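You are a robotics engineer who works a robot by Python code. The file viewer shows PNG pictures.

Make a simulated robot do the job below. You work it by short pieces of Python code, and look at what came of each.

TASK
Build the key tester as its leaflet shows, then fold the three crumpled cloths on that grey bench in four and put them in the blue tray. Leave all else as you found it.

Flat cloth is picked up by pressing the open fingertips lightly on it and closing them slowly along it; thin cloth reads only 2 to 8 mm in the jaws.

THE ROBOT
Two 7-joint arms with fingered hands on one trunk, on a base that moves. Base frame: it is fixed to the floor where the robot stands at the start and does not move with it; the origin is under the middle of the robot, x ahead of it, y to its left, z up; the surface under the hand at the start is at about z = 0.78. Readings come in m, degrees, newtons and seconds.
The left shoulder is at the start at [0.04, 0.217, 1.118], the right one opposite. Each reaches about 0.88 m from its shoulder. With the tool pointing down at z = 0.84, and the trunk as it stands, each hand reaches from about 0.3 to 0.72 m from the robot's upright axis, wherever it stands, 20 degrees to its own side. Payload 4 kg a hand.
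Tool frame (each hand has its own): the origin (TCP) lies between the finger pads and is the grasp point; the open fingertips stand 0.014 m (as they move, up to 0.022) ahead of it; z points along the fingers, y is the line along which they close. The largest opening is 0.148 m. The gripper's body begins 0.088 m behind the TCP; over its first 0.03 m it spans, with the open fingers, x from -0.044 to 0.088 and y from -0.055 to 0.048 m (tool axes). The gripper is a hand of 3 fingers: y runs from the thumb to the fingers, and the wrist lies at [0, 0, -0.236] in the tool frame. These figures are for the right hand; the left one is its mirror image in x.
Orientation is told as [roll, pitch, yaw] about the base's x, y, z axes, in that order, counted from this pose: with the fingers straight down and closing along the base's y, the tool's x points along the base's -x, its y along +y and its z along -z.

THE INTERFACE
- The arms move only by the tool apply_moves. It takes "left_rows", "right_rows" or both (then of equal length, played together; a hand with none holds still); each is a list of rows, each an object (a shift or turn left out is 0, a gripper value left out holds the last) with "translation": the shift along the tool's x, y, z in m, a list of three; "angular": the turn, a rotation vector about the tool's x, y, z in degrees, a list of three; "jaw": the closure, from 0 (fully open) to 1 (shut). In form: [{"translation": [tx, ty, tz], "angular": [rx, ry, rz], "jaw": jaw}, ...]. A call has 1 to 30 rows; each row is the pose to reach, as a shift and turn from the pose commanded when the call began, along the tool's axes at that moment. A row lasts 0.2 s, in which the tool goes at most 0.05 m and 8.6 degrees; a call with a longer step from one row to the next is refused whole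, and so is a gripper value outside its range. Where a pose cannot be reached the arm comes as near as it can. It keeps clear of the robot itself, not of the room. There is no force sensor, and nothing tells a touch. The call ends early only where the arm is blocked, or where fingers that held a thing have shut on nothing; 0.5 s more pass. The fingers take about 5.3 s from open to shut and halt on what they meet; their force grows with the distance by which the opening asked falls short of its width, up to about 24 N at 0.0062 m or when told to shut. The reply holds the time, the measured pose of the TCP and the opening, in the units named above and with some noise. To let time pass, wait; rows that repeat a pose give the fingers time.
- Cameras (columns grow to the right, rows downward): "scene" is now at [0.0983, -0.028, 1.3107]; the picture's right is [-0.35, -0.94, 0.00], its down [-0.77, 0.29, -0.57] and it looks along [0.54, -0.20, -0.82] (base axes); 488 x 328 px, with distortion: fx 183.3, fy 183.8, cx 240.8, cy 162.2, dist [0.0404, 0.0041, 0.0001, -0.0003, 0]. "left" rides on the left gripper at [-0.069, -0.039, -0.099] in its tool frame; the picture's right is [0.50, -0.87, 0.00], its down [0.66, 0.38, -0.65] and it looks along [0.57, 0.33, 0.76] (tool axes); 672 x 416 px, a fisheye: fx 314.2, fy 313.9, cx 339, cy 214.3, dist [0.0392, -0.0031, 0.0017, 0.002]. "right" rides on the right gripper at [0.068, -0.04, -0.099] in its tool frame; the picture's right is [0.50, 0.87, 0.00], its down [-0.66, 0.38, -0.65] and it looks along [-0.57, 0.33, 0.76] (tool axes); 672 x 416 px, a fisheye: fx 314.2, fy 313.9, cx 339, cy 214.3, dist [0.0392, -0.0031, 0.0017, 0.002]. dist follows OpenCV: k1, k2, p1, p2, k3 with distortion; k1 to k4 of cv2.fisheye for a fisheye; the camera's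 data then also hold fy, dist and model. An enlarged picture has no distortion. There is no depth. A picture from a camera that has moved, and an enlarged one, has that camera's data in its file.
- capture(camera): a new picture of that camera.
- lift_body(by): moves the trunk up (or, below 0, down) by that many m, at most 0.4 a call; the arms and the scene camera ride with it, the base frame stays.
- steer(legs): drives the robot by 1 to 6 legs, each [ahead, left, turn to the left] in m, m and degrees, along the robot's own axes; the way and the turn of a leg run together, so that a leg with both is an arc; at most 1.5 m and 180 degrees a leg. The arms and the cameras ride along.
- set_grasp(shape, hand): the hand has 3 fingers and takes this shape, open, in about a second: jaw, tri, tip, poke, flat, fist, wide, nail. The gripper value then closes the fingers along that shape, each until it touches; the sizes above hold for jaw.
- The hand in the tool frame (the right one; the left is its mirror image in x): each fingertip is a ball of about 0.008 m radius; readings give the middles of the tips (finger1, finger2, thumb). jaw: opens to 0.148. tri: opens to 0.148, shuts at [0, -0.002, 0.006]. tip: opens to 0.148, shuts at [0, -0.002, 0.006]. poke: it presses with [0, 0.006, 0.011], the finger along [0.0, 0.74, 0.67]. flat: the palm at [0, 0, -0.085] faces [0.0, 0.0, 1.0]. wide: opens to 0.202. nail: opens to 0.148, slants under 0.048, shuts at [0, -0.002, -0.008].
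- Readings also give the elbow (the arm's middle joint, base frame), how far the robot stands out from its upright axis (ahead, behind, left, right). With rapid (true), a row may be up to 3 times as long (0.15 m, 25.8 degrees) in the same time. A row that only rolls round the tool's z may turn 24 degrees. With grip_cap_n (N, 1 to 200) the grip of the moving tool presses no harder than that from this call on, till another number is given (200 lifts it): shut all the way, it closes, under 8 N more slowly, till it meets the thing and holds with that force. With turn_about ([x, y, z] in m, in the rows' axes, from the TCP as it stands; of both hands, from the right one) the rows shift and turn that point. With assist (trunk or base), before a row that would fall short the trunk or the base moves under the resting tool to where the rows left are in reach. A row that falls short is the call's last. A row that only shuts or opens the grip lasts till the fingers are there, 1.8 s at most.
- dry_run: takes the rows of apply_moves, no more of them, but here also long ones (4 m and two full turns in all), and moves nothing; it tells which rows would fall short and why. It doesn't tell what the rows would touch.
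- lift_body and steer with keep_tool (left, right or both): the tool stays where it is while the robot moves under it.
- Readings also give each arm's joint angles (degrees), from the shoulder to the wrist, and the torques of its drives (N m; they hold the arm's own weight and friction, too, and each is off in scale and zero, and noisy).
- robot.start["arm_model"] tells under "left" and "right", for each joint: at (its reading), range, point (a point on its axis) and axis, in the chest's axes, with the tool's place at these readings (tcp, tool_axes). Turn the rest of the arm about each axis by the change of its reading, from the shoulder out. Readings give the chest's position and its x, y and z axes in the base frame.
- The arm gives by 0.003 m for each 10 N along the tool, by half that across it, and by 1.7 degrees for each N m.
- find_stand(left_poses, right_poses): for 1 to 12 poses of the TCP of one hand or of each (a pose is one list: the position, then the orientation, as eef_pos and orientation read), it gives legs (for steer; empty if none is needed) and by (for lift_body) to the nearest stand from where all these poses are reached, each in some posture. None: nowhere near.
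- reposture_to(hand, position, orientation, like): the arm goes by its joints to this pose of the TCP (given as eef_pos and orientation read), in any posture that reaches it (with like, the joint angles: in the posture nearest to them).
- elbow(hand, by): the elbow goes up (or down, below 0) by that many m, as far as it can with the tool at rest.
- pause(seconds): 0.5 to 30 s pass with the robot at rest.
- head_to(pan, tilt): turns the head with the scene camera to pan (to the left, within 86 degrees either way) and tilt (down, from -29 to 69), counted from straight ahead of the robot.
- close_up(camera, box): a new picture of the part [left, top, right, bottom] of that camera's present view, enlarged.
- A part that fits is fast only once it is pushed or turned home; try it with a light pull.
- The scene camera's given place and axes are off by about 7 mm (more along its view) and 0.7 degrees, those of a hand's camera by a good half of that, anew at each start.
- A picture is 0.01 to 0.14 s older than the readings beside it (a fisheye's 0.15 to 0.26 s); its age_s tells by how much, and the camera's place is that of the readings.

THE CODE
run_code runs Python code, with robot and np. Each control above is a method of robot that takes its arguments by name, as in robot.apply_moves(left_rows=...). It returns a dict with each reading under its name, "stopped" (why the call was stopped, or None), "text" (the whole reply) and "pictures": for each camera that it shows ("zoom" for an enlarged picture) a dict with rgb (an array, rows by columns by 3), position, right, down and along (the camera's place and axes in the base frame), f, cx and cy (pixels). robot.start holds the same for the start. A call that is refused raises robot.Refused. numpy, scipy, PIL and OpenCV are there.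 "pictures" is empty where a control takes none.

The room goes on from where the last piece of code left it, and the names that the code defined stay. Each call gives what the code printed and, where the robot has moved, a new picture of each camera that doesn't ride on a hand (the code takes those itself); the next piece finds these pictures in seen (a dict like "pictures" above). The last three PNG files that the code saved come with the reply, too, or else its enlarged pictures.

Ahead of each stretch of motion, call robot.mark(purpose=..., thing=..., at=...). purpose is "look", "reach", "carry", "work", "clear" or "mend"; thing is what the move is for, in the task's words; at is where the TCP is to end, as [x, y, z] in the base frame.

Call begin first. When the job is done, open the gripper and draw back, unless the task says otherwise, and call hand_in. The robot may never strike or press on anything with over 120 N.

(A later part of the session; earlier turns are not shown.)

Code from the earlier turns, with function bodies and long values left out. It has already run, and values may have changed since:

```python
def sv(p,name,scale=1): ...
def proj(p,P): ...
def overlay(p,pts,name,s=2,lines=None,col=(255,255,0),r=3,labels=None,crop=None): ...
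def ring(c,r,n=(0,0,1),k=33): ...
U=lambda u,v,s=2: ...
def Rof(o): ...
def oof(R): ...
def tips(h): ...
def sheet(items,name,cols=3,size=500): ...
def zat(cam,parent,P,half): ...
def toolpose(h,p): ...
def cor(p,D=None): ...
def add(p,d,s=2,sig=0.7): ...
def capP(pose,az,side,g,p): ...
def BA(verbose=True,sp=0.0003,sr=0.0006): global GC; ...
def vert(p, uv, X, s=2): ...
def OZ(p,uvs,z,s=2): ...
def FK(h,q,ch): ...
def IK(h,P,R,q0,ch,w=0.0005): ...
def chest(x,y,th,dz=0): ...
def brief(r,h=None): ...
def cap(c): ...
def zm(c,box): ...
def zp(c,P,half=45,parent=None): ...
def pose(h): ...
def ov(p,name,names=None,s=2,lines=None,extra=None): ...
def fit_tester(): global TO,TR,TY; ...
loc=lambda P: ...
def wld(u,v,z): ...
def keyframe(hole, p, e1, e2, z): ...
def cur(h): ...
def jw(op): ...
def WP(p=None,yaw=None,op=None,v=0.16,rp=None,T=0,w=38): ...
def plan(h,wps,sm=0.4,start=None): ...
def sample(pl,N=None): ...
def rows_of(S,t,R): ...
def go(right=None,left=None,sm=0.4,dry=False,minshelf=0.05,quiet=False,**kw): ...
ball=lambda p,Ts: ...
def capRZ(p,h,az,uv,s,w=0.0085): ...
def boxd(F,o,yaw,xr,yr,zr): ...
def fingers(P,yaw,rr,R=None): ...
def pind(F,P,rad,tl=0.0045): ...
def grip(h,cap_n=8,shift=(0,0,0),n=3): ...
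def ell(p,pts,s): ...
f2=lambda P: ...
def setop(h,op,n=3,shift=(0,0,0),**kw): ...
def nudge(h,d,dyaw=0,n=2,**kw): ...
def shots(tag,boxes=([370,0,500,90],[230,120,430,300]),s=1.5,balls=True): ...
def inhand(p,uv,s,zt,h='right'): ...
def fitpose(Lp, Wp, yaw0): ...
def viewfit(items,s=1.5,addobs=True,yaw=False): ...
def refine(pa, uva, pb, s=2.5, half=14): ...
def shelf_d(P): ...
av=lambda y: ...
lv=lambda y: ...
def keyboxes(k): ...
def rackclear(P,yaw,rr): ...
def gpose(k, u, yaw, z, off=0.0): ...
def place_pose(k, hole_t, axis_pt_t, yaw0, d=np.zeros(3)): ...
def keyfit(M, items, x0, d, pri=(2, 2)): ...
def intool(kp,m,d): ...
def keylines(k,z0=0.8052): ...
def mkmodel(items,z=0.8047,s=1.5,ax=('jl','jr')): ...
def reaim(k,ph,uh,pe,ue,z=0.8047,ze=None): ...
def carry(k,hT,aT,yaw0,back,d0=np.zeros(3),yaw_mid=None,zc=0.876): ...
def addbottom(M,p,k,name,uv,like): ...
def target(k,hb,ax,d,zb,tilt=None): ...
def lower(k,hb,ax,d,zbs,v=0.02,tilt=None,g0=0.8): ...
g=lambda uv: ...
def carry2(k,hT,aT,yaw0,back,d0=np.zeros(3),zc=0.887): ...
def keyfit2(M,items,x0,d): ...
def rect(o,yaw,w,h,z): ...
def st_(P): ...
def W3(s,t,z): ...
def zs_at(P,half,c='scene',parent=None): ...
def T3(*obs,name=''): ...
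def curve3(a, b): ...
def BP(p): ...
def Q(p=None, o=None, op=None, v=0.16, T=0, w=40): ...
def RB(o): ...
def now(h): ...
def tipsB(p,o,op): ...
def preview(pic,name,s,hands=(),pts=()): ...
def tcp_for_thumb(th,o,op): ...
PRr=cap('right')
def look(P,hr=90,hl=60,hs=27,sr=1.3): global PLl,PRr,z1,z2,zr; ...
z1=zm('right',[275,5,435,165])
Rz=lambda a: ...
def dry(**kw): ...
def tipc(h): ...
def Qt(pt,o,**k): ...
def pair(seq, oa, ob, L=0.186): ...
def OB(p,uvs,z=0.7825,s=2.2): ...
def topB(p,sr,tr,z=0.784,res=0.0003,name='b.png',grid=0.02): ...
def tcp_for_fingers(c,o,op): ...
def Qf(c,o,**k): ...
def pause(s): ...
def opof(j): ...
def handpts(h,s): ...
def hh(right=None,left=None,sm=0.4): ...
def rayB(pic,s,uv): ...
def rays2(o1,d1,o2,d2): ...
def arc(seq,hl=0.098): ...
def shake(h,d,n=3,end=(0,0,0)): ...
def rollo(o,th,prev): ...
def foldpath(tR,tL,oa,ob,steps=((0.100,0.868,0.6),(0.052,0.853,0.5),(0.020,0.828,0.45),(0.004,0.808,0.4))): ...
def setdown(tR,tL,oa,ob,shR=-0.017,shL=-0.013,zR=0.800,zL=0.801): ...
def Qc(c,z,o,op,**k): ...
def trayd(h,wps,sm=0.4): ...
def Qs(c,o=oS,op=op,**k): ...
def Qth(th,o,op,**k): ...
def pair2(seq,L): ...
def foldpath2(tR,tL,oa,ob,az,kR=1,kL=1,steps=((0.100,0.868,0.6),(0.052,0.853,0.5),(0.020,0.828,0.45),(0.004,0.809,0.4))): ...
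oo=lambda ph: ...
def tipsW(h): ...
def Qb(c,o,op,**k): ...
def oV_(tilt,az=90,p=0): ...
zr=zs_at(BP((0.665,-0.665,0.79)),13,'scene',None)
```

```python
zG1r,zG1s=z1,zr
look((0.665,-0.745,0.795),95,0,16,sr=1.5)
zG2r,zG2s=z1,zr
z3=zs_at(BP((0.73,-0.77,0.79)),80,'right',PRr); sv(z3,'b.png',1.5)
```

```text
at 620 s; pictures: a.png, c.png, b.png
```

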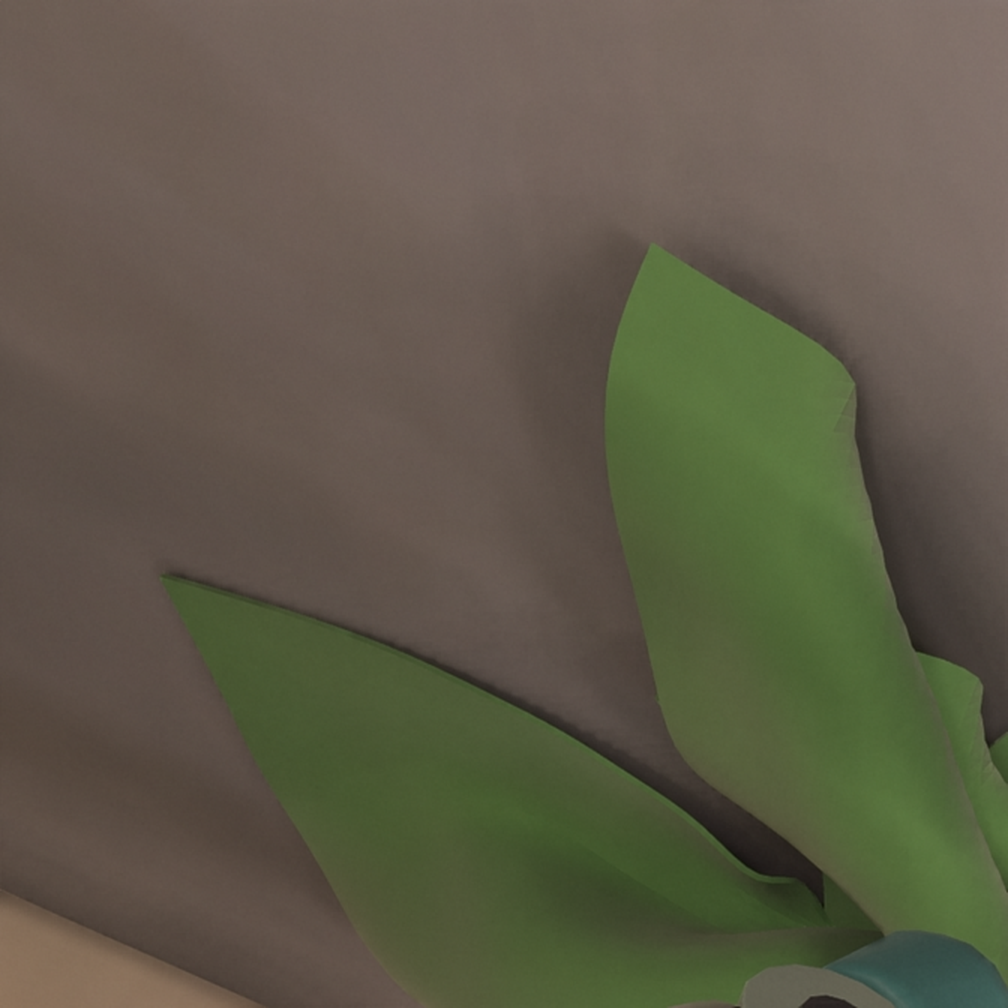

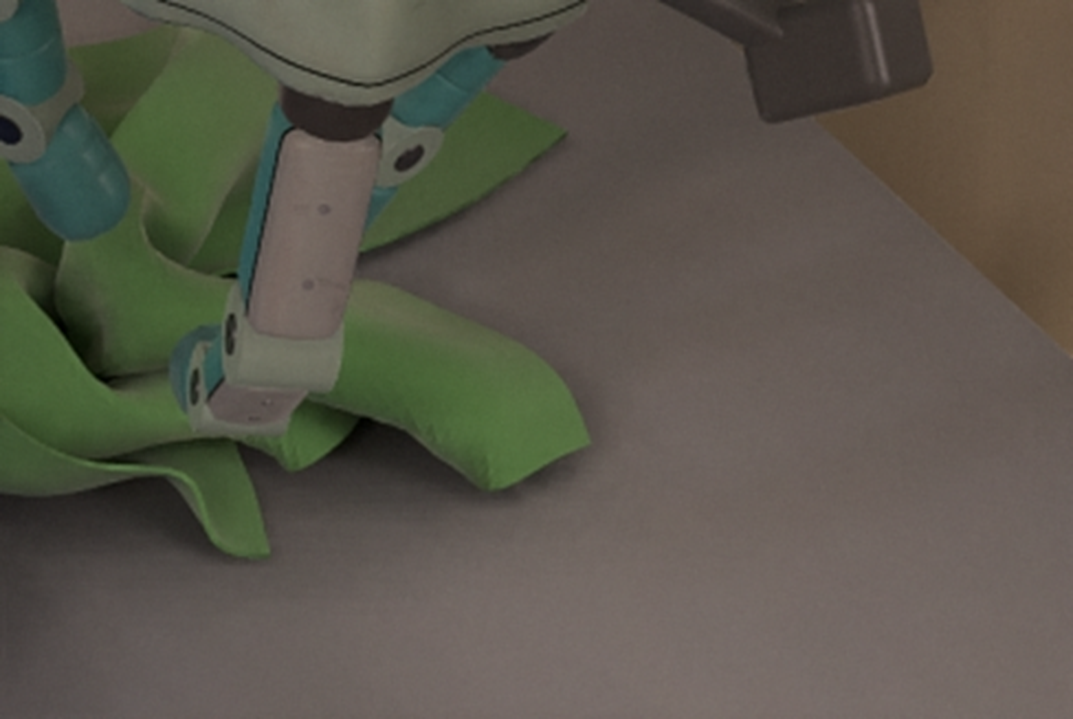

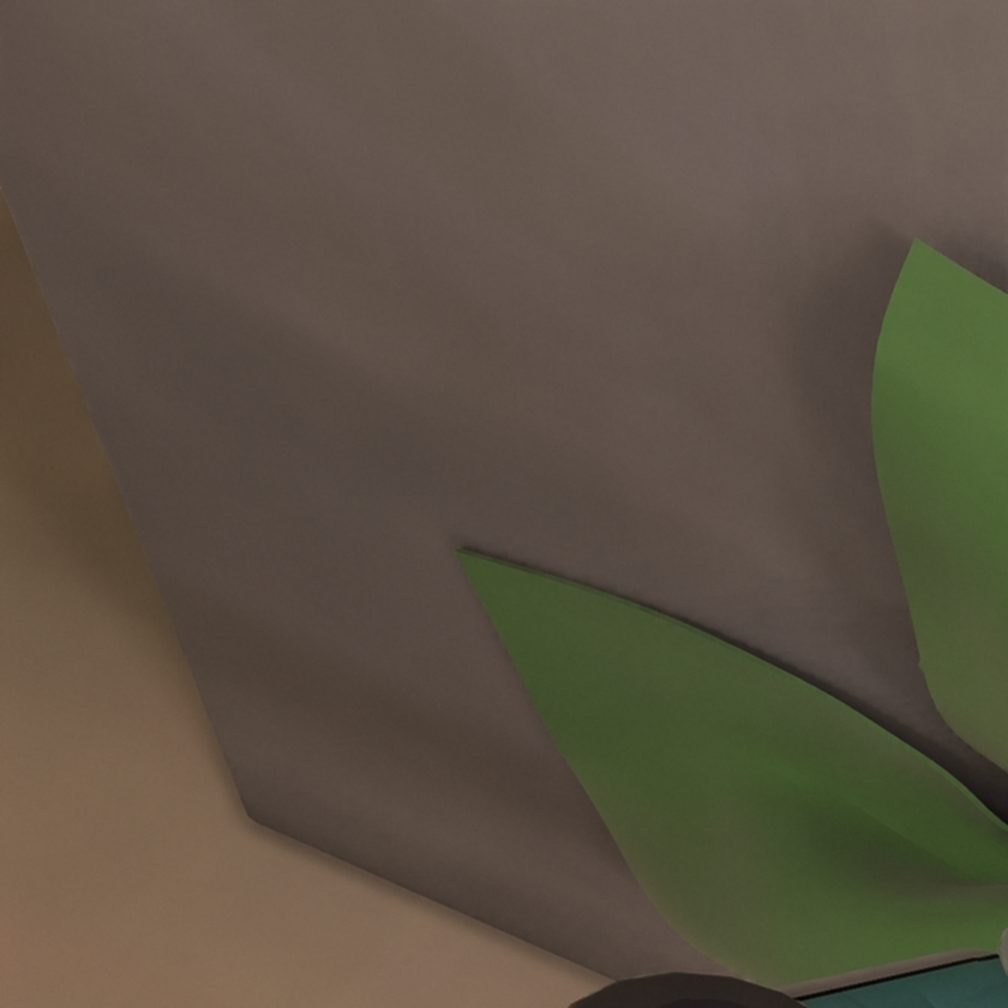

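```python
G2=T3((z1,1.5,(653,243)),(zr,2.2,(589,441)),name='G2')
T3((z1,1.5,(855,383)),(zr,2.2,(492,489)),name='fold pt')
Ea=curve3((z1,1.5,[(632,285),(615,335),(606,400),(610,480),(628,560),(648,650),(670,735),(720,790)]),(zr,2.2,[(589,441),(578,410),(563,382),(545,360),(520,342),(470,318),(420,293),(380,280),(350,280)]))
Eb=curve3((z1,1.5,[(720,285),(780,320),(825,348)]),(zr,2.2,[(589,441),(550,460),(520,478),(492,489)]))
Ec=curve3((z1,1.5,[(858,450),(872,520),(895,600),(915,650)]),(zr,2.2,[(492,489),(450,465),(410,432),(360,412),(310,398)]))
print(st_(z1['position']), st_(zr['position']))
```

```text
G2 [ 0.6436 -0.7454  0.7883] err mm [0.5 0.5]
fold pt [ 0.6426 -0.7217  0.7854] err mm [0.3 0.3]
(632, 285) [[0.649, -0.747, 0.788]]
(615, 335) [[0.653, -0.746, 0.793]]
(606, 400) [[0.657, -0.744, 0.798]]
(610, 480) [[0.664, -0.741, 0.801]]
(628, 560) [[0.671, -0.736, 0.803]]
(648, 650) [[0.681, -0.73, 0.804]]
(670, 735) [[0.693, -0.724, 0.804]]
(720, 790) [[0.692, -0.715, 0.809]]
(720, 285) [[0.64, -0.738, 0.791]]
(780, 320) [[0.639, -0.731, 0.791]]
(825, 348) [[0.639, -0.726, 0.79]]
(858, 450) [[0.648, -0.718, 0.787]]
(872, 520) [[0.652, -0.713, 0.791]]
(895, 600) [[0.655, -0.706, 0.799]]
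(915, 650) [[0.657, -0.701, 0.801]]
[ 0.5513 -0.7124  0.9368] [ 0.0716 -0.3774  1.3196]
at 620 s; pictures: none, as the robot has not moved
```

```python
oG=(22,-33,5)
def lowz(h,wps):
    S=sample(plan(h,wps)); out=[]
    for s in S:
        P,r=handpts(h,s); out.append(((P[:,2]-r)[-1]-0.781,(P[:-1,2]-r[:-1]).min()-0.781))
    return np.round(np.array(out)*1e3).astype(int).T
pre=Qth((0.655,-0.762,0.822),oG,0.042,T=1.2)
w=[pre,Qth((0.667,-0.754,0.7895),oG,0.042,T=0.8),Qth((0.663,-0.730,0.794),oG,0.03,T=0.8),Qth((0.662,-0.727,0.796),oG,0.0,T=1.0)]
print(lowz('right',w)); dry(right=w)
for th,op in(((0.655,-0.762,0.822),0.042),((0.667,-0.754,0.7895),0.042),((0.663,-0.730,0.794),0.03)): print(np.round(tipsB(tcp_for_thumb(th,oG,op),oG,op),3))
```

```text
[[136 128 117 105  92  79  67  58  50  42  35  32  32  33  34  34  33  33  33  33  32  32]
 [ 62  58  53  48  42  37  31  25  17   9   2  -1   0   1   2   3   4   4   5   5   5   5]]
[[ 0.622 -0.724  0.822]
 [ 0.664 -0.721  0.849]
 [ 0.655 -0.762  0.822]]
[[ 0.634 -0.716  0.789]
 [ 0.676 -0.713  0.817]
 [ 0.667 -0.754  0.79 ]]
[[ 0.637 -0.7    0.794]
 [ 0.67  -0.697  0.816]
 [ 0.663 -0.73   0.794]]
at 620 s; pictures: scene
```

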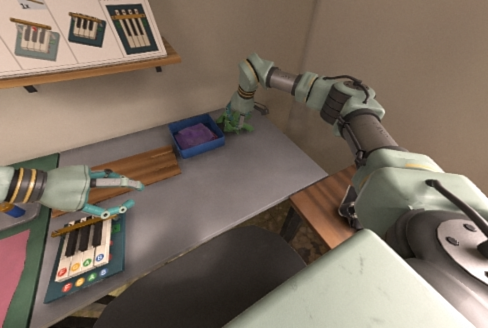

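```python
print(dry(right=w))
```

```text
every row is in reach
at 620 s; pictures: scene
```

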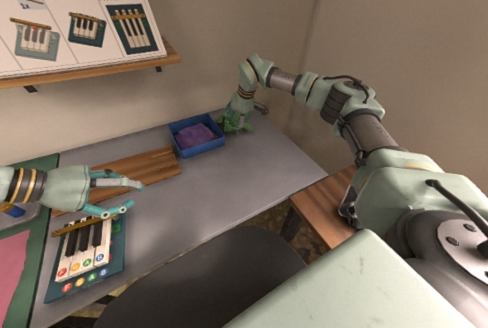

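```python
robot.mark(purpose='reach',thing='green cloth',at=BP((0.660,-0.722,0.80)).tolist())
go(right=[pre])
look((0.665,-0.735,0.795),85,0,16,sr=1.5)
```

```text
right rows 8 shelf 0.214
t=623.2 stopped=None
 right [0.7671, -0.6084, 0.8356] [22.0, -32.7, 15.5] open 0.0401 q [67.1, 50.7, -62.2, 56.3, -99.9, 71.6, 53.7]
right joints allow a turn about the tool's z of: [120.0, -220.0]
right err mm [-0.1  0.  -0.2] deg [-0.    0.21  0.03] tips [[0.0249, 0.015, 0.0065], [-0.0245, 0.0149, 0.007], [0.0001, -0.0279, 0.0061]]
at 623 s; pictures: scene, a.png, c.png
```

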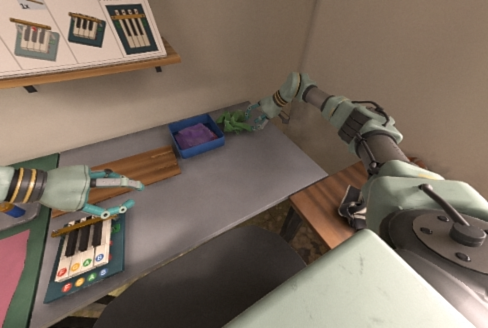

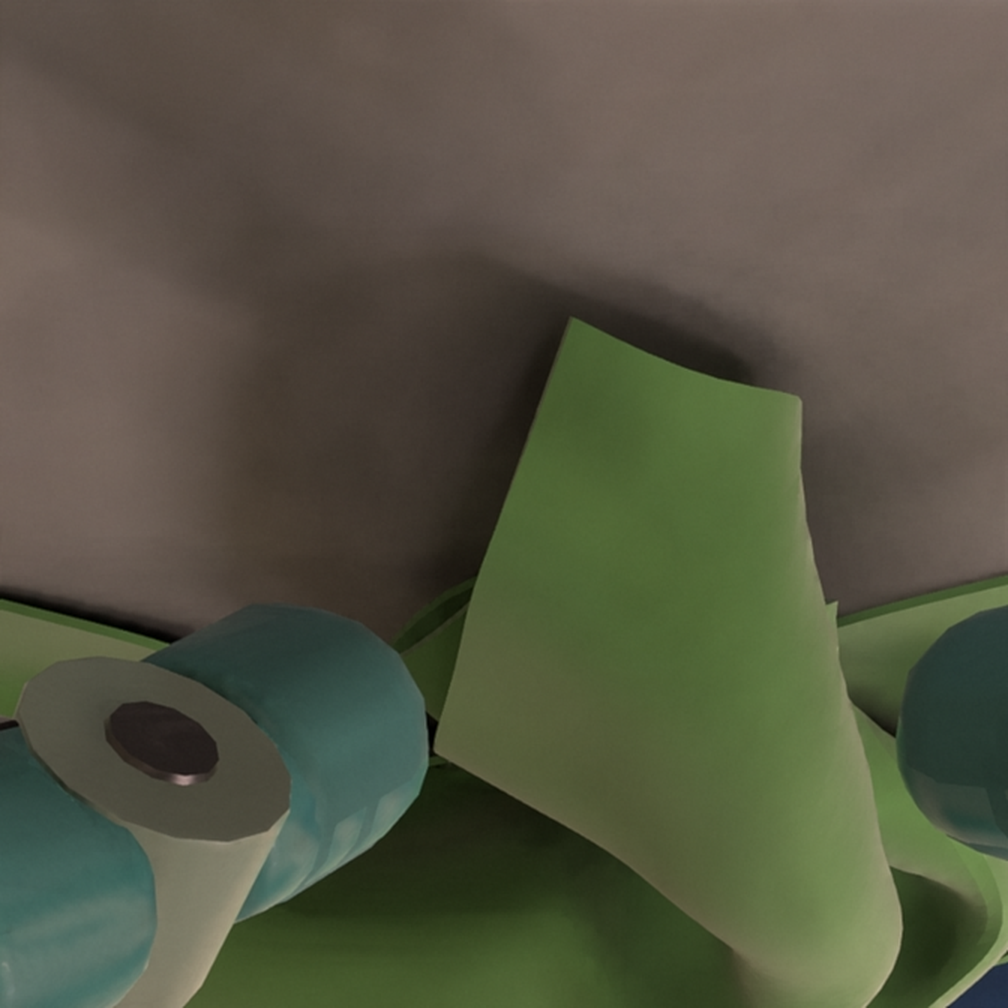

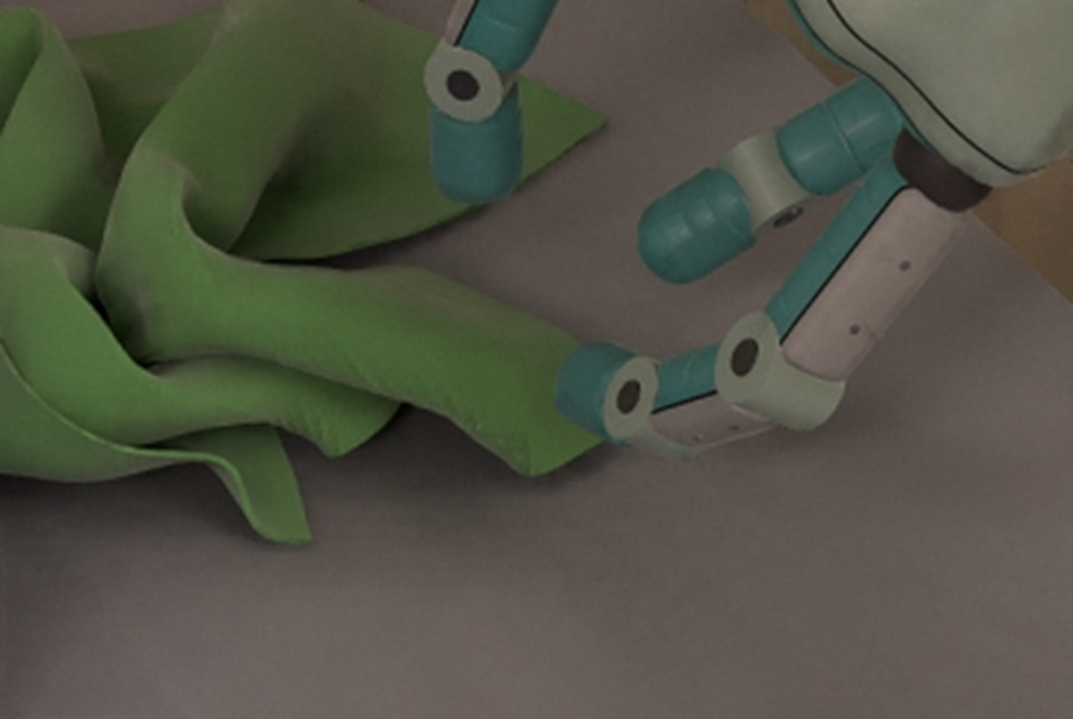

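```python
print(st_(z1['position']))
T3((z1,1.5,(572,318)),(zG2r,1.5,(653,243)),name='G2')
T3((z1,1.5,(572,318)),(zG2r,1.5,(653,243)),(zG2s,2.2,(589,441)),name='G2')
T3((z1,1.5,(801,398)),(zG2r,1.5,(855,383)),name='fold')
Ea=curve3((z1,1.5,[(555,360),(540,400),(522,450),(505,500),(487,550),(472,600),(460,650),(447,700),(435,750)]),(zG2r,1.5,[(653,243),(632,285),(615,335),(606,400),(610,480),(628,560),(648,650),(670,735),(720,790)]))
Eb=curve3((z1,1.5,[(640,350),(700,373),(760,388)]),(zG2r,1.5,[(653,243),(720,285),(780,320),(825,348),(855,383)]))
print(OB(z1,[(470,580),(430,605),(398,642),(465,605),(405,650)],0.783,1.5))
```

```text
[ 0.5516 -0.8201  0.8636]
G2 [ 0.6442 -0.7462  0.7865] err mm [0. 0.]
G2 [ 0.6446 -0.7461  0.7868] err mm [0.4 0.4 0.8]
fold [ 0.643  -0.7219  0.7841] err mm [0.1 0.1]
(555, 360) [[0.646, -0.746, 0.789]]
(540, 400) [[0.648, -0.746, 0.791]]
(522, 450) [[0.651, -0.746, 0.794]]
(505, 500) [[0.655, -0.745, 0.797]]
(487, 550) [[0.66, -0.743, 0.799]]
(472, 600) [[0.666, -0.74, 0.8]]
(460, 650) [[0.674, -0.736, 0.801]]
(447, 700) [[0.683, -0.731, 0.802]]
(435, 750) [[0.695, -0.724, 0.802]]
(640, 350) [[0.643, -0.741, 0.788]]
(700, 373) [[0.642, -0.735, 0.788]]
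(760, 388) [[0.641, -0.729, 0.787]]
[[ 0.6925 -0.722   0.783 ]
 [ 0.7007 -0.7217  0.783 ]
 [ 0.7117 -0.7189  0.783 ]
 [ 0.698  -0.7188  0.783 ]
 [ 0.7131 -0.717   0.783 ]]
at 623 s; pictures: none, as the robot has not moved
```

```python
w=[Qth((0.672,-0.757,0.797),oG,0.052,T=0.6),Qth((0.673,-0.752,0.7896),oG,0.052,T=0.35),Qth((0.6645,-0.7355,0.7898),oG,0.042,T=0.7)]
print(dry(right=w)); go(right=w,sm=0.3,grip_cap_n=14)
print(np.round(tipsW('right'),4))
look((0.66,-0.73,0.795),90,0,16,sr=1.5)
```

```text
every row is in reach
right rows 10 shelf 0.355
t=625.7 stopped=None
 right [0.7721, -0.5801, 0.8037] [21.8, -33.1, 15.7] open 0.0427 q [64.3, 47.3, -62.0, 55.5, -100.5, 66.9, 55.9]
right joints allow a turn about the tool's z of: [120.0, -220.0]
right err mm [0.5 0.6 0.2] deg [-0.25 -0.15  0.21] tips [[0.0249, 0.015, 0.0065], [-0.0245, 0.0149, 0.007], [0.0003, -0.0274, 0.0056]]
[[ 0.6321 -0.6967  0.7896]
 [ 0.6736 -0.6929  0.8162]
 [ 0.6644 -0.7337  0.7906]]
at 626 s; pictures: scene, a.png, c.png
```

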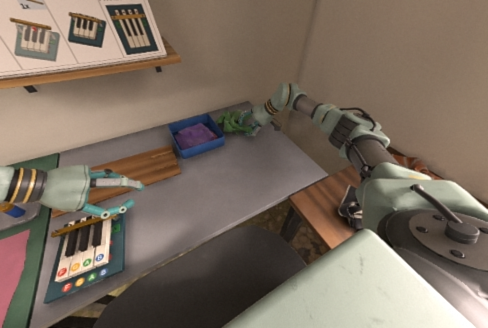

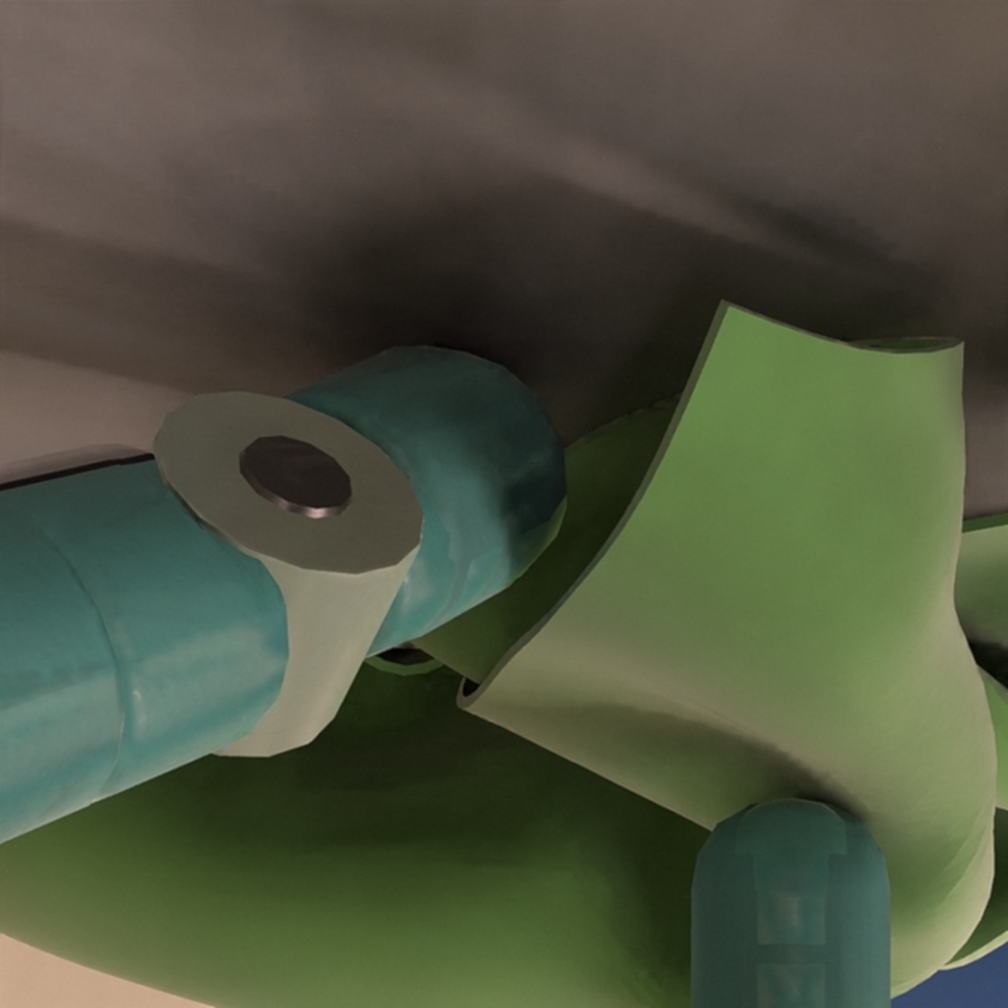

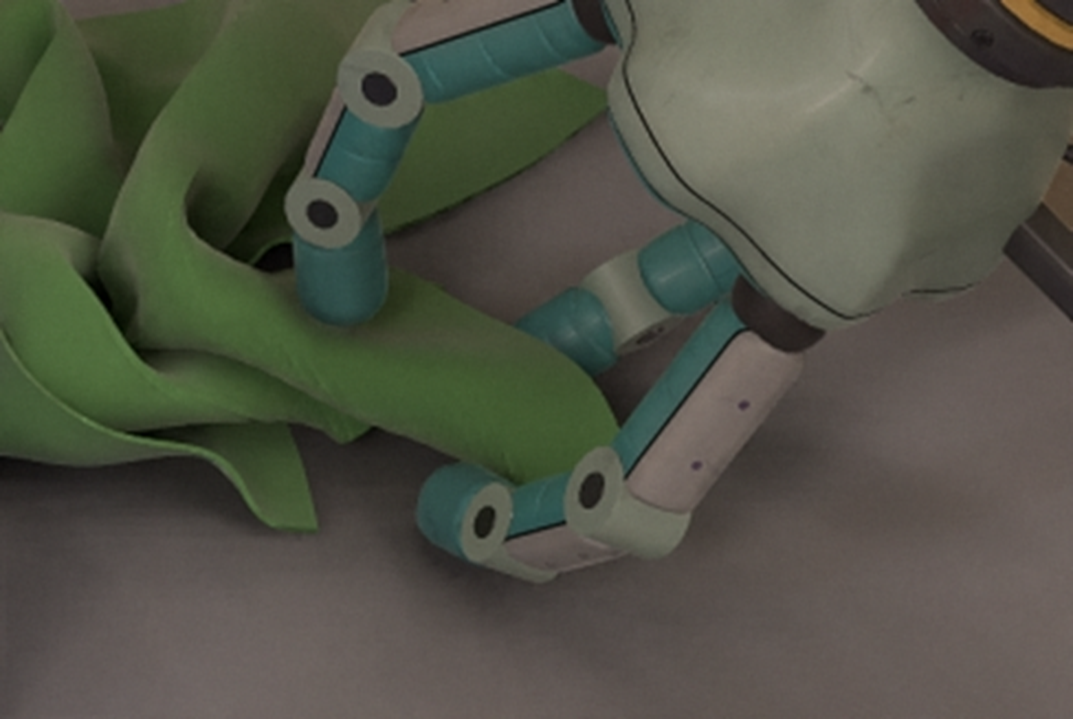

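```python
print(st_(z1['position']))
Ea=curve3((z1,1.5,[(724,302),(705,350),(685,400),(660,455),(630,510),(595,565),(555,610),(510,655),(470,700)]),(zr,2.2,[(628,465),(620,432),(608,400),(590,373),(560,350),(518,328),(470,304),(430,282),(390,268)]))
print(OB(z1,[(724,302),(962,343),(850,343),(675,400),(565,450)],0.785,1.5))
print(OB(z1,[(724,302)],0.788,1.5),OB(z1,[(724,302)],0.791,1.5))
print(OB(zr,[(520,483)],0.785,2.2))
Ec=curve3((z1,1.5,[(965,450),(960,540),(958,620),(985,690)]),(zr,2.2,[(520,483),(470,460),(420,438),(360,415),(300,385),(240,360)]))
for X in tipsW('right'): print(np.round(proj(cor(z1),BP(X)[None])*1.5), np.round(proj(cor(zr),BP(X)[None])*2.2))
```

```text
[ 0.5617 -0.7932  0.8314]
(724, 302) [[0.633, -0.735, 0.788]]
(705, 350) [[0.634, -0.735, 0.791]]
(685, 400) [[0.636, -0.735, 0.793]]
(660, 455) [[0.639, -0.735, 0.796]]
(630, 510) [[0.643, -0.734, 0.798]]
(595, 565) [[0.648, -0.733, 0.8]]
(555, 610) [[0.657, -0.73, 0.801]]
(510, 655) [[0.672, -0.725, 0.801]]
(470, 700) [[0.691, -0.717, 0.801]]
[[ 0.6382 -0.7306  0.785 ]
 [ 0.6321 -0.715   0.785 ]
 [ 0.6372 -0.7206  0.785 ]
 [ 0.6527 -0.7233  0.785 ]
 [ 0.6666 -0.7236  0.785 ]]
[[ 0.6334 -0.7345  0.788 ]] [[ 0.6286 -0.7384  0.791 ]]
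[[ 0.6378 -0.7134  0.785 ]]
(965, 450) [[0.638, -0.709, 0.789]]
(960, 540) [[0.645, -0.701, 0.793]]
(958, 620) [[0.653, -0.693, 0.796]]
(985, 690) [[0.656, -0.685, 0.8]]
[[1130.  472.]] [[462. 505.]]
[[794. 875.]] [[347. 291.]]
[[466. 480.]] [[541. 360.]]
at 626 s; pictures: none, as the robot has not moved
```

```python
oG2=(30,-33,2)
w=[Qth((0.663,-0.739,0.7915),oG2,0.042,T=0.5),Qth((0.6535,-0.742,0.7898),oG2,0.042,T=0.45),Qth((0.652,-0.7315,0.7898),oG2,0.042,T=0.5),Qth((0.6515,-0.728,0.7925),oG2,0.042,T=0.3)]
print(lowz('right',w)); print(dry(right=w))
s=sample(plan('right',w))[-1]; P,r=handpts('right',s); print(np.round(st_(P),3))
```

```text
[[31 30 28 26 25 25 25 25 26 27 27]
 [-1 -1  0  0 -1 -1 -1 -1  0  1  1]]
every row is in reach
[[ 0.617 -0.691  0.797]
 [ 0.615 -0.692  0.798]
 [ 0.614 -0.692  0.798]
 [ 0.612 -0.692  0.799]
 [ 0.61  -0.692  0.8  ]
 [ 0.608 -0.692  0.8  ]
 [ 0.606 -0.692  0.801]
 [ 0.604 -0.693  0.802]
 [ 0.602 -0.693  0.802]
 [ 0.6   -0.693  0.803]
 [ 0.598 -0.693  0.804]
 [ 0.597 -0.693  0.804]
 [ 0.597 -0.693  0.804]
 [ 0.593 -0.695  0.807]
 [ 0.59  -0.697  0.81 ]
 [ 0.586 -0.699  0.813]
 [ 0.583 -0.7    0.816]
 [ 0.579 -0.702  0.819]
 [ 0.576 -0.704  0.822]
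 [ 0.573 -0.706  0.825]
 [ 0.659 -0.69   0.824]
 [ 0.66  -0.69   0.826]
 [ 0.66  -0.69   0.828]
 [ 0.66  -0.69   0.83 ]
 [ 0.66  -0.69   0.832]
 [ 0.66  -0.69   0.834]
 [ 0.66  -0.69   0.836]
 [ 0.661 -0.691  0.838]
 [ 0.661 -0.691  0.84 ]
 [ 0.661 -0.691  0.842]
 [ 0.661 -0.691  0.844]
 [ 0.661 -0.691  0.846]
 [ 0.661 -0.691  0.846]
 [ 0.66  -0.693  0.851]
 [ 0.659 -0.694  0.855]
 [ 0.658 -0.696  0.859]
 [ 0.656 -0.698  0.864]
 [ 0.655 -0.699  0.868]
 [ 0.654 -0.701  0.873]
 [ 0.653 -0.703  0.877]
 [ 0.652 -0.728  0.792]
 [ 0.651 -0.73   0.793]
 [ 0.65  -0.731  0.794]
 [ 0.65  -0.733  0.795]
 [ 0.649 -0.735  0.796]
 [ 0.649 -0.736  0.797]
 [ 0.648 -0.738  0.798]
 [ 0.647 -0.74   0.799]
 [ 0.647 -0.741  0.8  ]
 [ 0.646 -0.743  0.801]
 [ 0.646 -0.745  0.802]
 [ 0.645 -0.746  0.803]
 [ 0.645 -0.746  0.803]
 [ 0.644 -0.75   0.805]
 [ 0.643 -0.755  0.807]
 [ 0.642 -0.759  0.809]
 [ 0.641 -0.763  0.811]
 [ 0.64  -0.767  0.812]
 [ 0.639 -0.771  0.814]
 [ 0.638 -0.775  0.816]
 [ 0.583 -0.771  0.9  ]
 [ 0.575 -0.781  0.914]
 [ 0.566 -0.791  0.928]
 [ 0.557 -0.801  0.942]
 [ 0.548 -0.81   0.956]
 [ 0.54  -0.82   0.97 ]
 [ 0.531 -0.83   0.984]
 [ 0.522 -0.84   0.998]
 [ 0.543 -0.799  0.836]]
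at 626 s; pictures: scene
```

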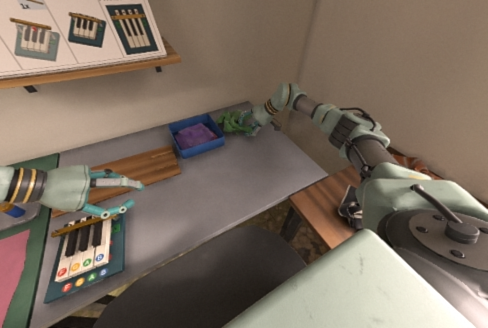

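```python
w=[Qth((0.663,-0.739,0.7915),oG2,0.042,T=0.5),Qth((0.655,-0.743,0.7896),oG2,0.042,T=0.45),Qth((0.6535,-0.7315,0.7893),oG2,0.042,T=0.6)]
go(right=w,sm=0.3)
print(np.round(tipsW('right'),4))
look((0.65,-0.722,0.795),95,0,14,sr=1.5)
```

```text
right rows 10 shelf 0.357
t=628.4 stopped=None
 right [0.7602, -0.5817, 0.8067] [30.2, -33.0, 12.1] open 0.0419 q [62.1, 48.0, -58.6, 52.9, -93.4, 70.0, 49.3]
right joints allow a turn about the tool's z of: [120.0, -220.0]
right err mm [ 0.1 -0.7  0.8] deg [ 0.14 -0.07 -0.37] tips [[0.0249, 0.015, 0.0065], [-0.0245, 0.0149, 0.007], [-0.0002, -0.0295, 0.0061]]
[[ 0.6196 -0.6948  0.7945]
 [ 0.6613 -0.6934  0.8211]
 [ 0.6538 -0.7325  0.7898]]
at 628 s; pictures: scene, a.png, c.png
```

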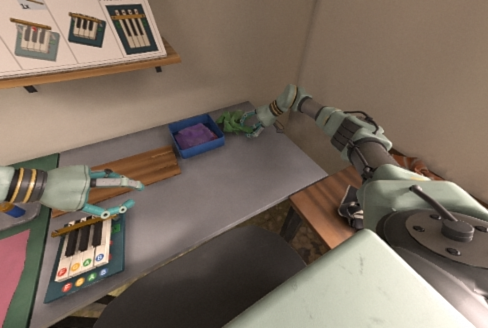

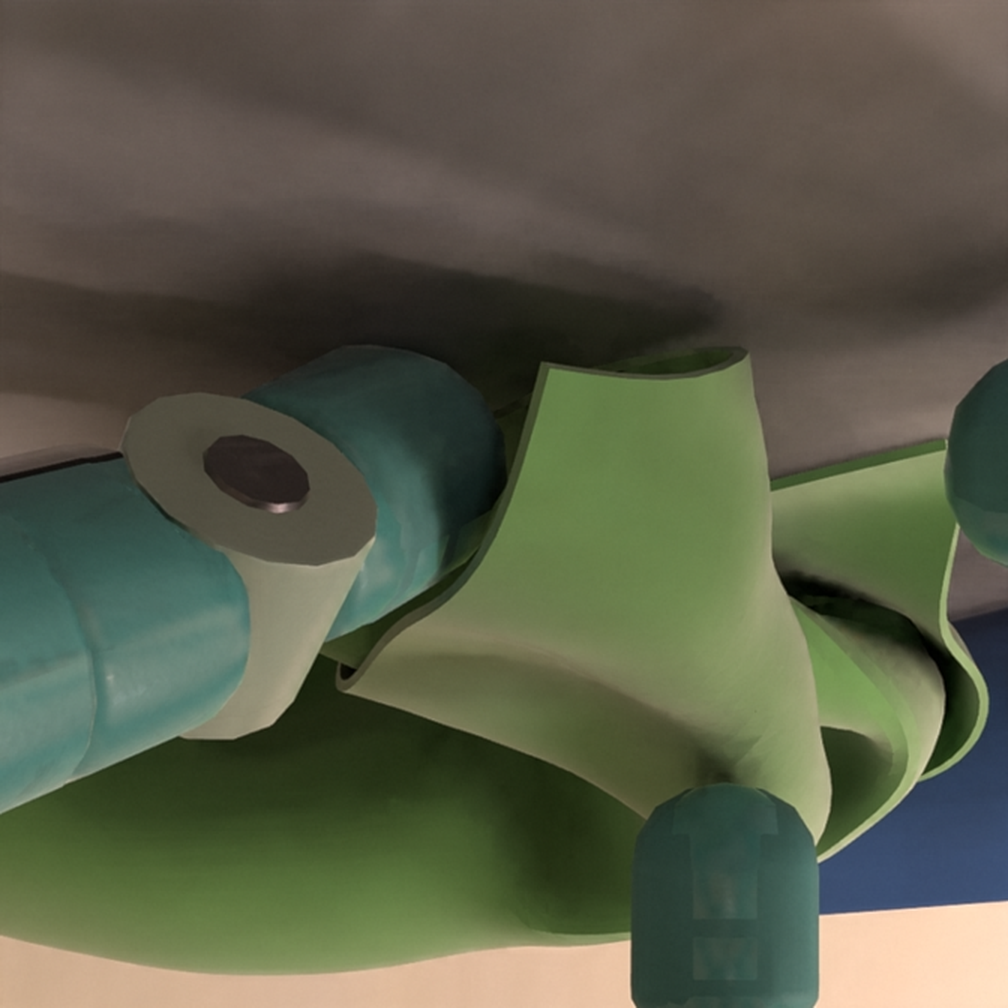

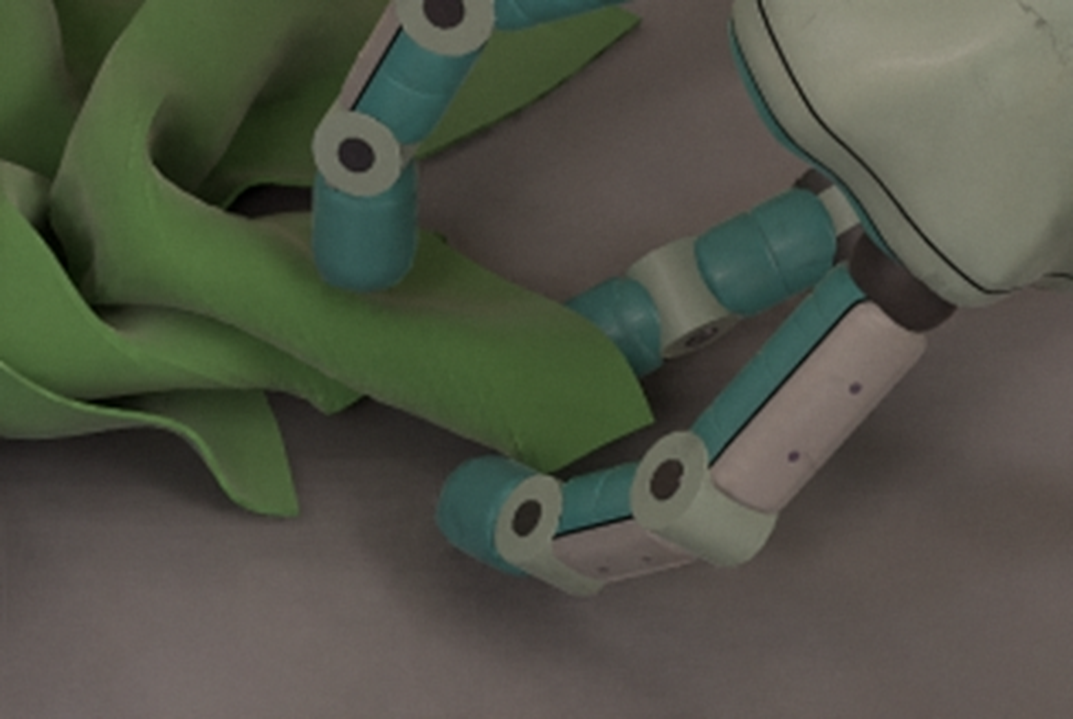

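```python
T3((z1,1.5,(542,363)),(zr,2.2,(654,421)),name='G2')
Ea=curve3((z1,1.5,[(530,410),(515,470),(495,525),(470,570),(435,602),(390,632),(345,682)]),(zr,2.2,[(654,421),(643,390),(628,360),(608,333),(570,305),(520,280),(470,255),(420,230)]))
T3((z1,1.5,(748,352)),(zr,2.2,(550,472)),name='fold')
print(OB(z1,[(730,349),(590,368),(505,410)],0.784,1.5))
```

```text
G2 [ 0.6306 -0.7349  0.7897] err mm [0.4 0.4]
(530, 410) [[0.632, -0.735, 0.792]]
(515, 470) [[0.635, -0.734, 0.795]]
(495, 525) [[0.638, -0.734, 0.798]]
(470, 570) [[0.643, -0.733, 0.8]]
(435, 602) [[0.65, -0.732, 0.801]]
(390, 632) [[0.662, -0.728, 0.801]]
(345, 682) [[0.687, -0.718, 0.801]]
fold [ 0.6318 -0.7144  0.7849] err mm [0.5 0.5]
[[ 0.6328 -0.7149  0.784 ]
 [ 0.6412 -0.7218  0.784 ]
 [ 0.6523 -0.722   0.784 ]]
at 628 s; pictures: none, as the robot has not moved
```

```python
w=[Qth((0.652,-0.728,0.7895),oG2,0.040,T=0.3),Qth((0.6505,-0.7265,0.7955),oG2,0.028,T=0.6),Qth((0.650,-0.7265,0.797),oG2,0.0,T=1.2),Q(T=0.3)]
go(right=w,sm=0.25,grip_cap_n=14)
print(np.round(tipsW('right'),4))
look((0.648,-0.72,0.80),95,0,14,sr=1.5)
```

```text
right rows 14 shelf 0.378
t=631.3 stopped=None
 right [0.764, -0.5898, 0.805] [30.2, -33.0, 12.6] open 0.0119 q [62.9, 47.1, -58.7, 49.0, -92.6, 71.8, 45.2]
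right joints allow a turn about the tool's z of: [130.0, -210.0]
right err mm [ 0.1  1.  -1. ] deg [ 0.2  -0.05  0.1 ] tips [[0.0039, 0.0046, 0.0019], [-0.0062, 0.0043, 0.0038], [0.0005, -0.0097, 0.0037]]
[[ 0.6405 -0.7143  0.8033]
 [ 0.6499 -0.7132  0.8073]
 [ 0.6485 -0.7254  0.7978]]
at 631 s; pictures: scene, a.png, c.png
```

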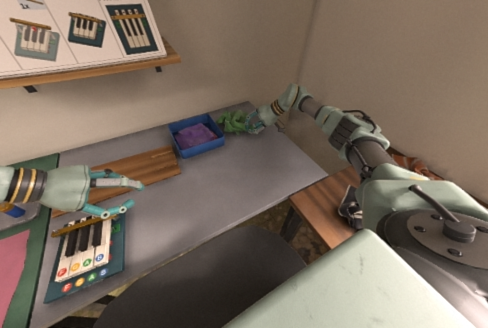

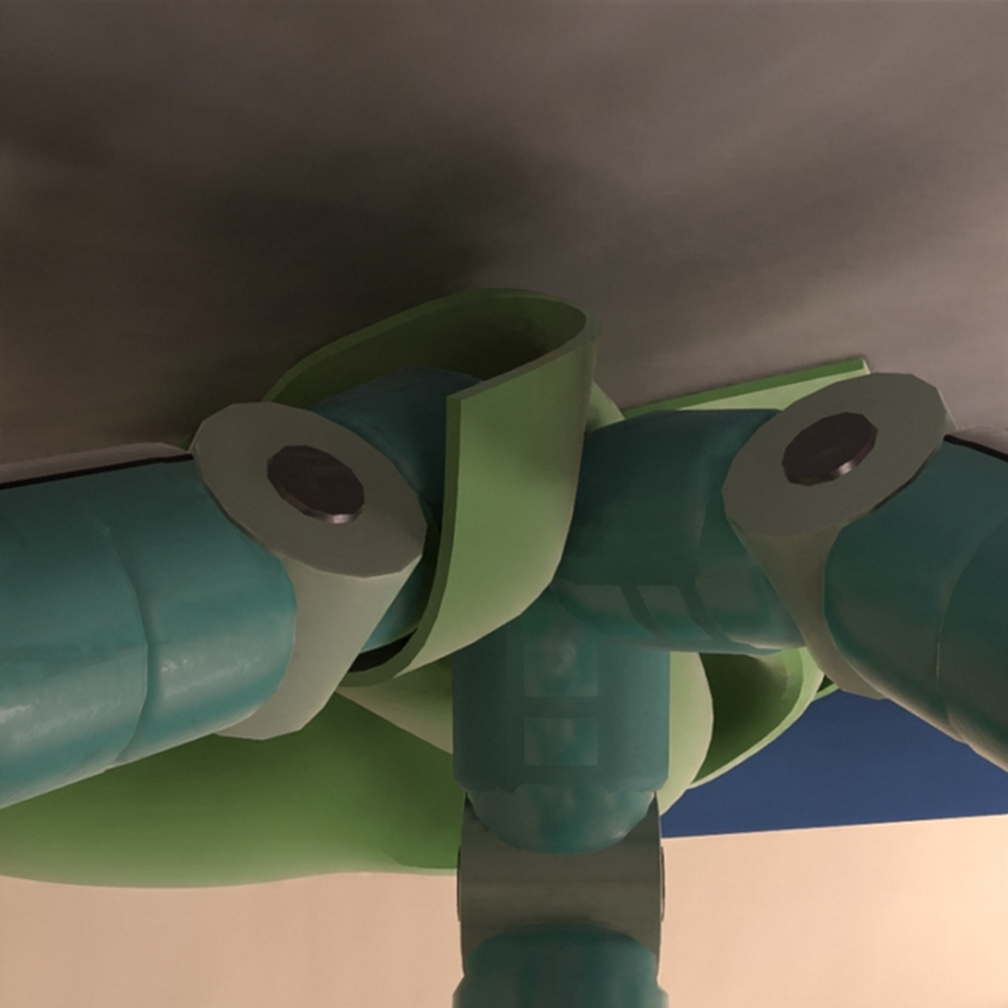

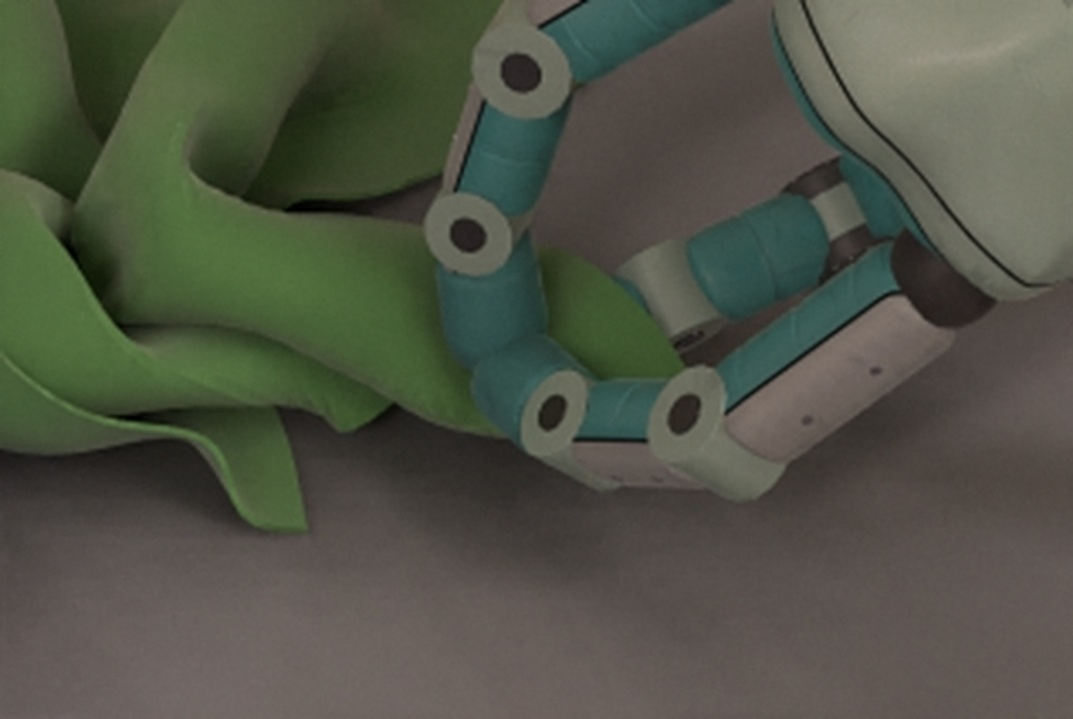

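```python
print(dry(right=[Qt((0.655,-0.715,0.86),(22,-28,10),T=0.7)]))
for pf in (-10,0,10,20):
    w=[Qt((0.655,-0.715,0.86),(22,-28,10),T=0.7),Qt((0.61,-0.70,1.0),(8,-15,45),T=1.0),Qt((0.52,-0.63,1.11),(0,pf-8,75),T=1.0),Qt((0.445,-0.47,1.125),(0,pf,90),T=1.4)]
    print(pf,dry(right=w), hh(right=w).min())
print(robot.start['arm_model']['right'])
```

```text
every row is in reach
-10 every row is in reach 225
0 every row is in reach 221
10 every row is in reach 217
20 every row is in reach 210
{'at': [87.47, 60.84, -74.21, 117.79, -130.76, 128.33, 101.4], 'range': [[-66.0, 170.0], [-23.0, 147.0], [-147.0, 147.0], [2.0, 144.0], [-164.0, 164.0], [-164.0, 164.0], [-172.0, 172.0]], 'point': [[0.0349, -0.1455, 0.0011], [0.0349, -0.2156, 0.0012], [0.0883, -0.3113, -0.0009], [0.2383, -0.5205, 0.0015], [0.3098, -0.4641, 0.0239], [0.4091, -0.3088, 0.0654], [0.4095, -0.3088, 0.0104]], 'axis': [[0.0, -1.0, 0.0008], [-0.0396, -0.0008, -0.9992], [0.4869, -0.8733, -0.0186], [-0.1994, -0.1318, 0.971], [0.5253, 0.8221, 0.2195], [-0.167, 0.849, -0.5013], [0.0084, 0.0003, -1.0]], 'slides': [False, False, False, False, False, False, False], 'tcp': [0.4111, -0.3087, -0.1703], 'tool_axes': [[-1.0, -0.0001, -0.0084], [-0.0002, 1.0, 0.0003], [0.0084, 0.0003, -1.0]]}
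at 631 s; pictures: scene
```

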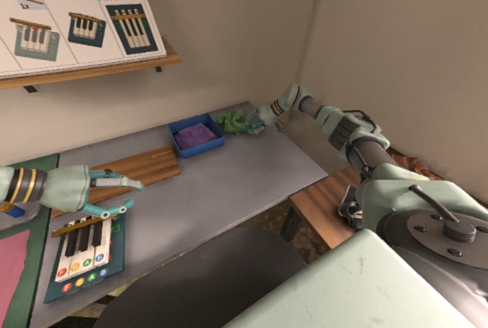

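```python
robot.mark(purpose='carry',thing='green cloth',at=BP((0.445,-0.47,1.125)).tolist())
w=[Qt((0.655,-0.715,0.86),(22,-28,10),T=0.7),Qt((0.62,-0.70,1.0),(8,-15,45),T=1.0),Qt((0.52,-0.63,1.11),(0,0,75),T=1.1),Qt((0.445,-0.47,1.125),(0,8,90),T=1.6)]
go(right=w,sm=0.6)
pause(2)
look((0.445,-0.46,0.96),'full','full',62)
```

```text
right rows 25 shelf 0.197
t=637.4 stopped=None
 right [0.5216, -0.3806, 1.1276] [0.1, 7.9, 100.6] open 0.0117 q [122.0, 24.3, -93.1, 88.7, -116.4, 137.5, 13.4]
right joints allow a turn about the tool's z of: [170.0, -190.0]
right err mm [ 0.9  0.  -0.5] deg [-0.01 -0.18  0.11] tips [[0.0034, 0.0039, 0.002], [-0.0062, 0.0043, 0.0038], [0.0005, -0.0097, 0.0037]]
at 641 s; pictures: scene, a.png, b.png, c.png
```

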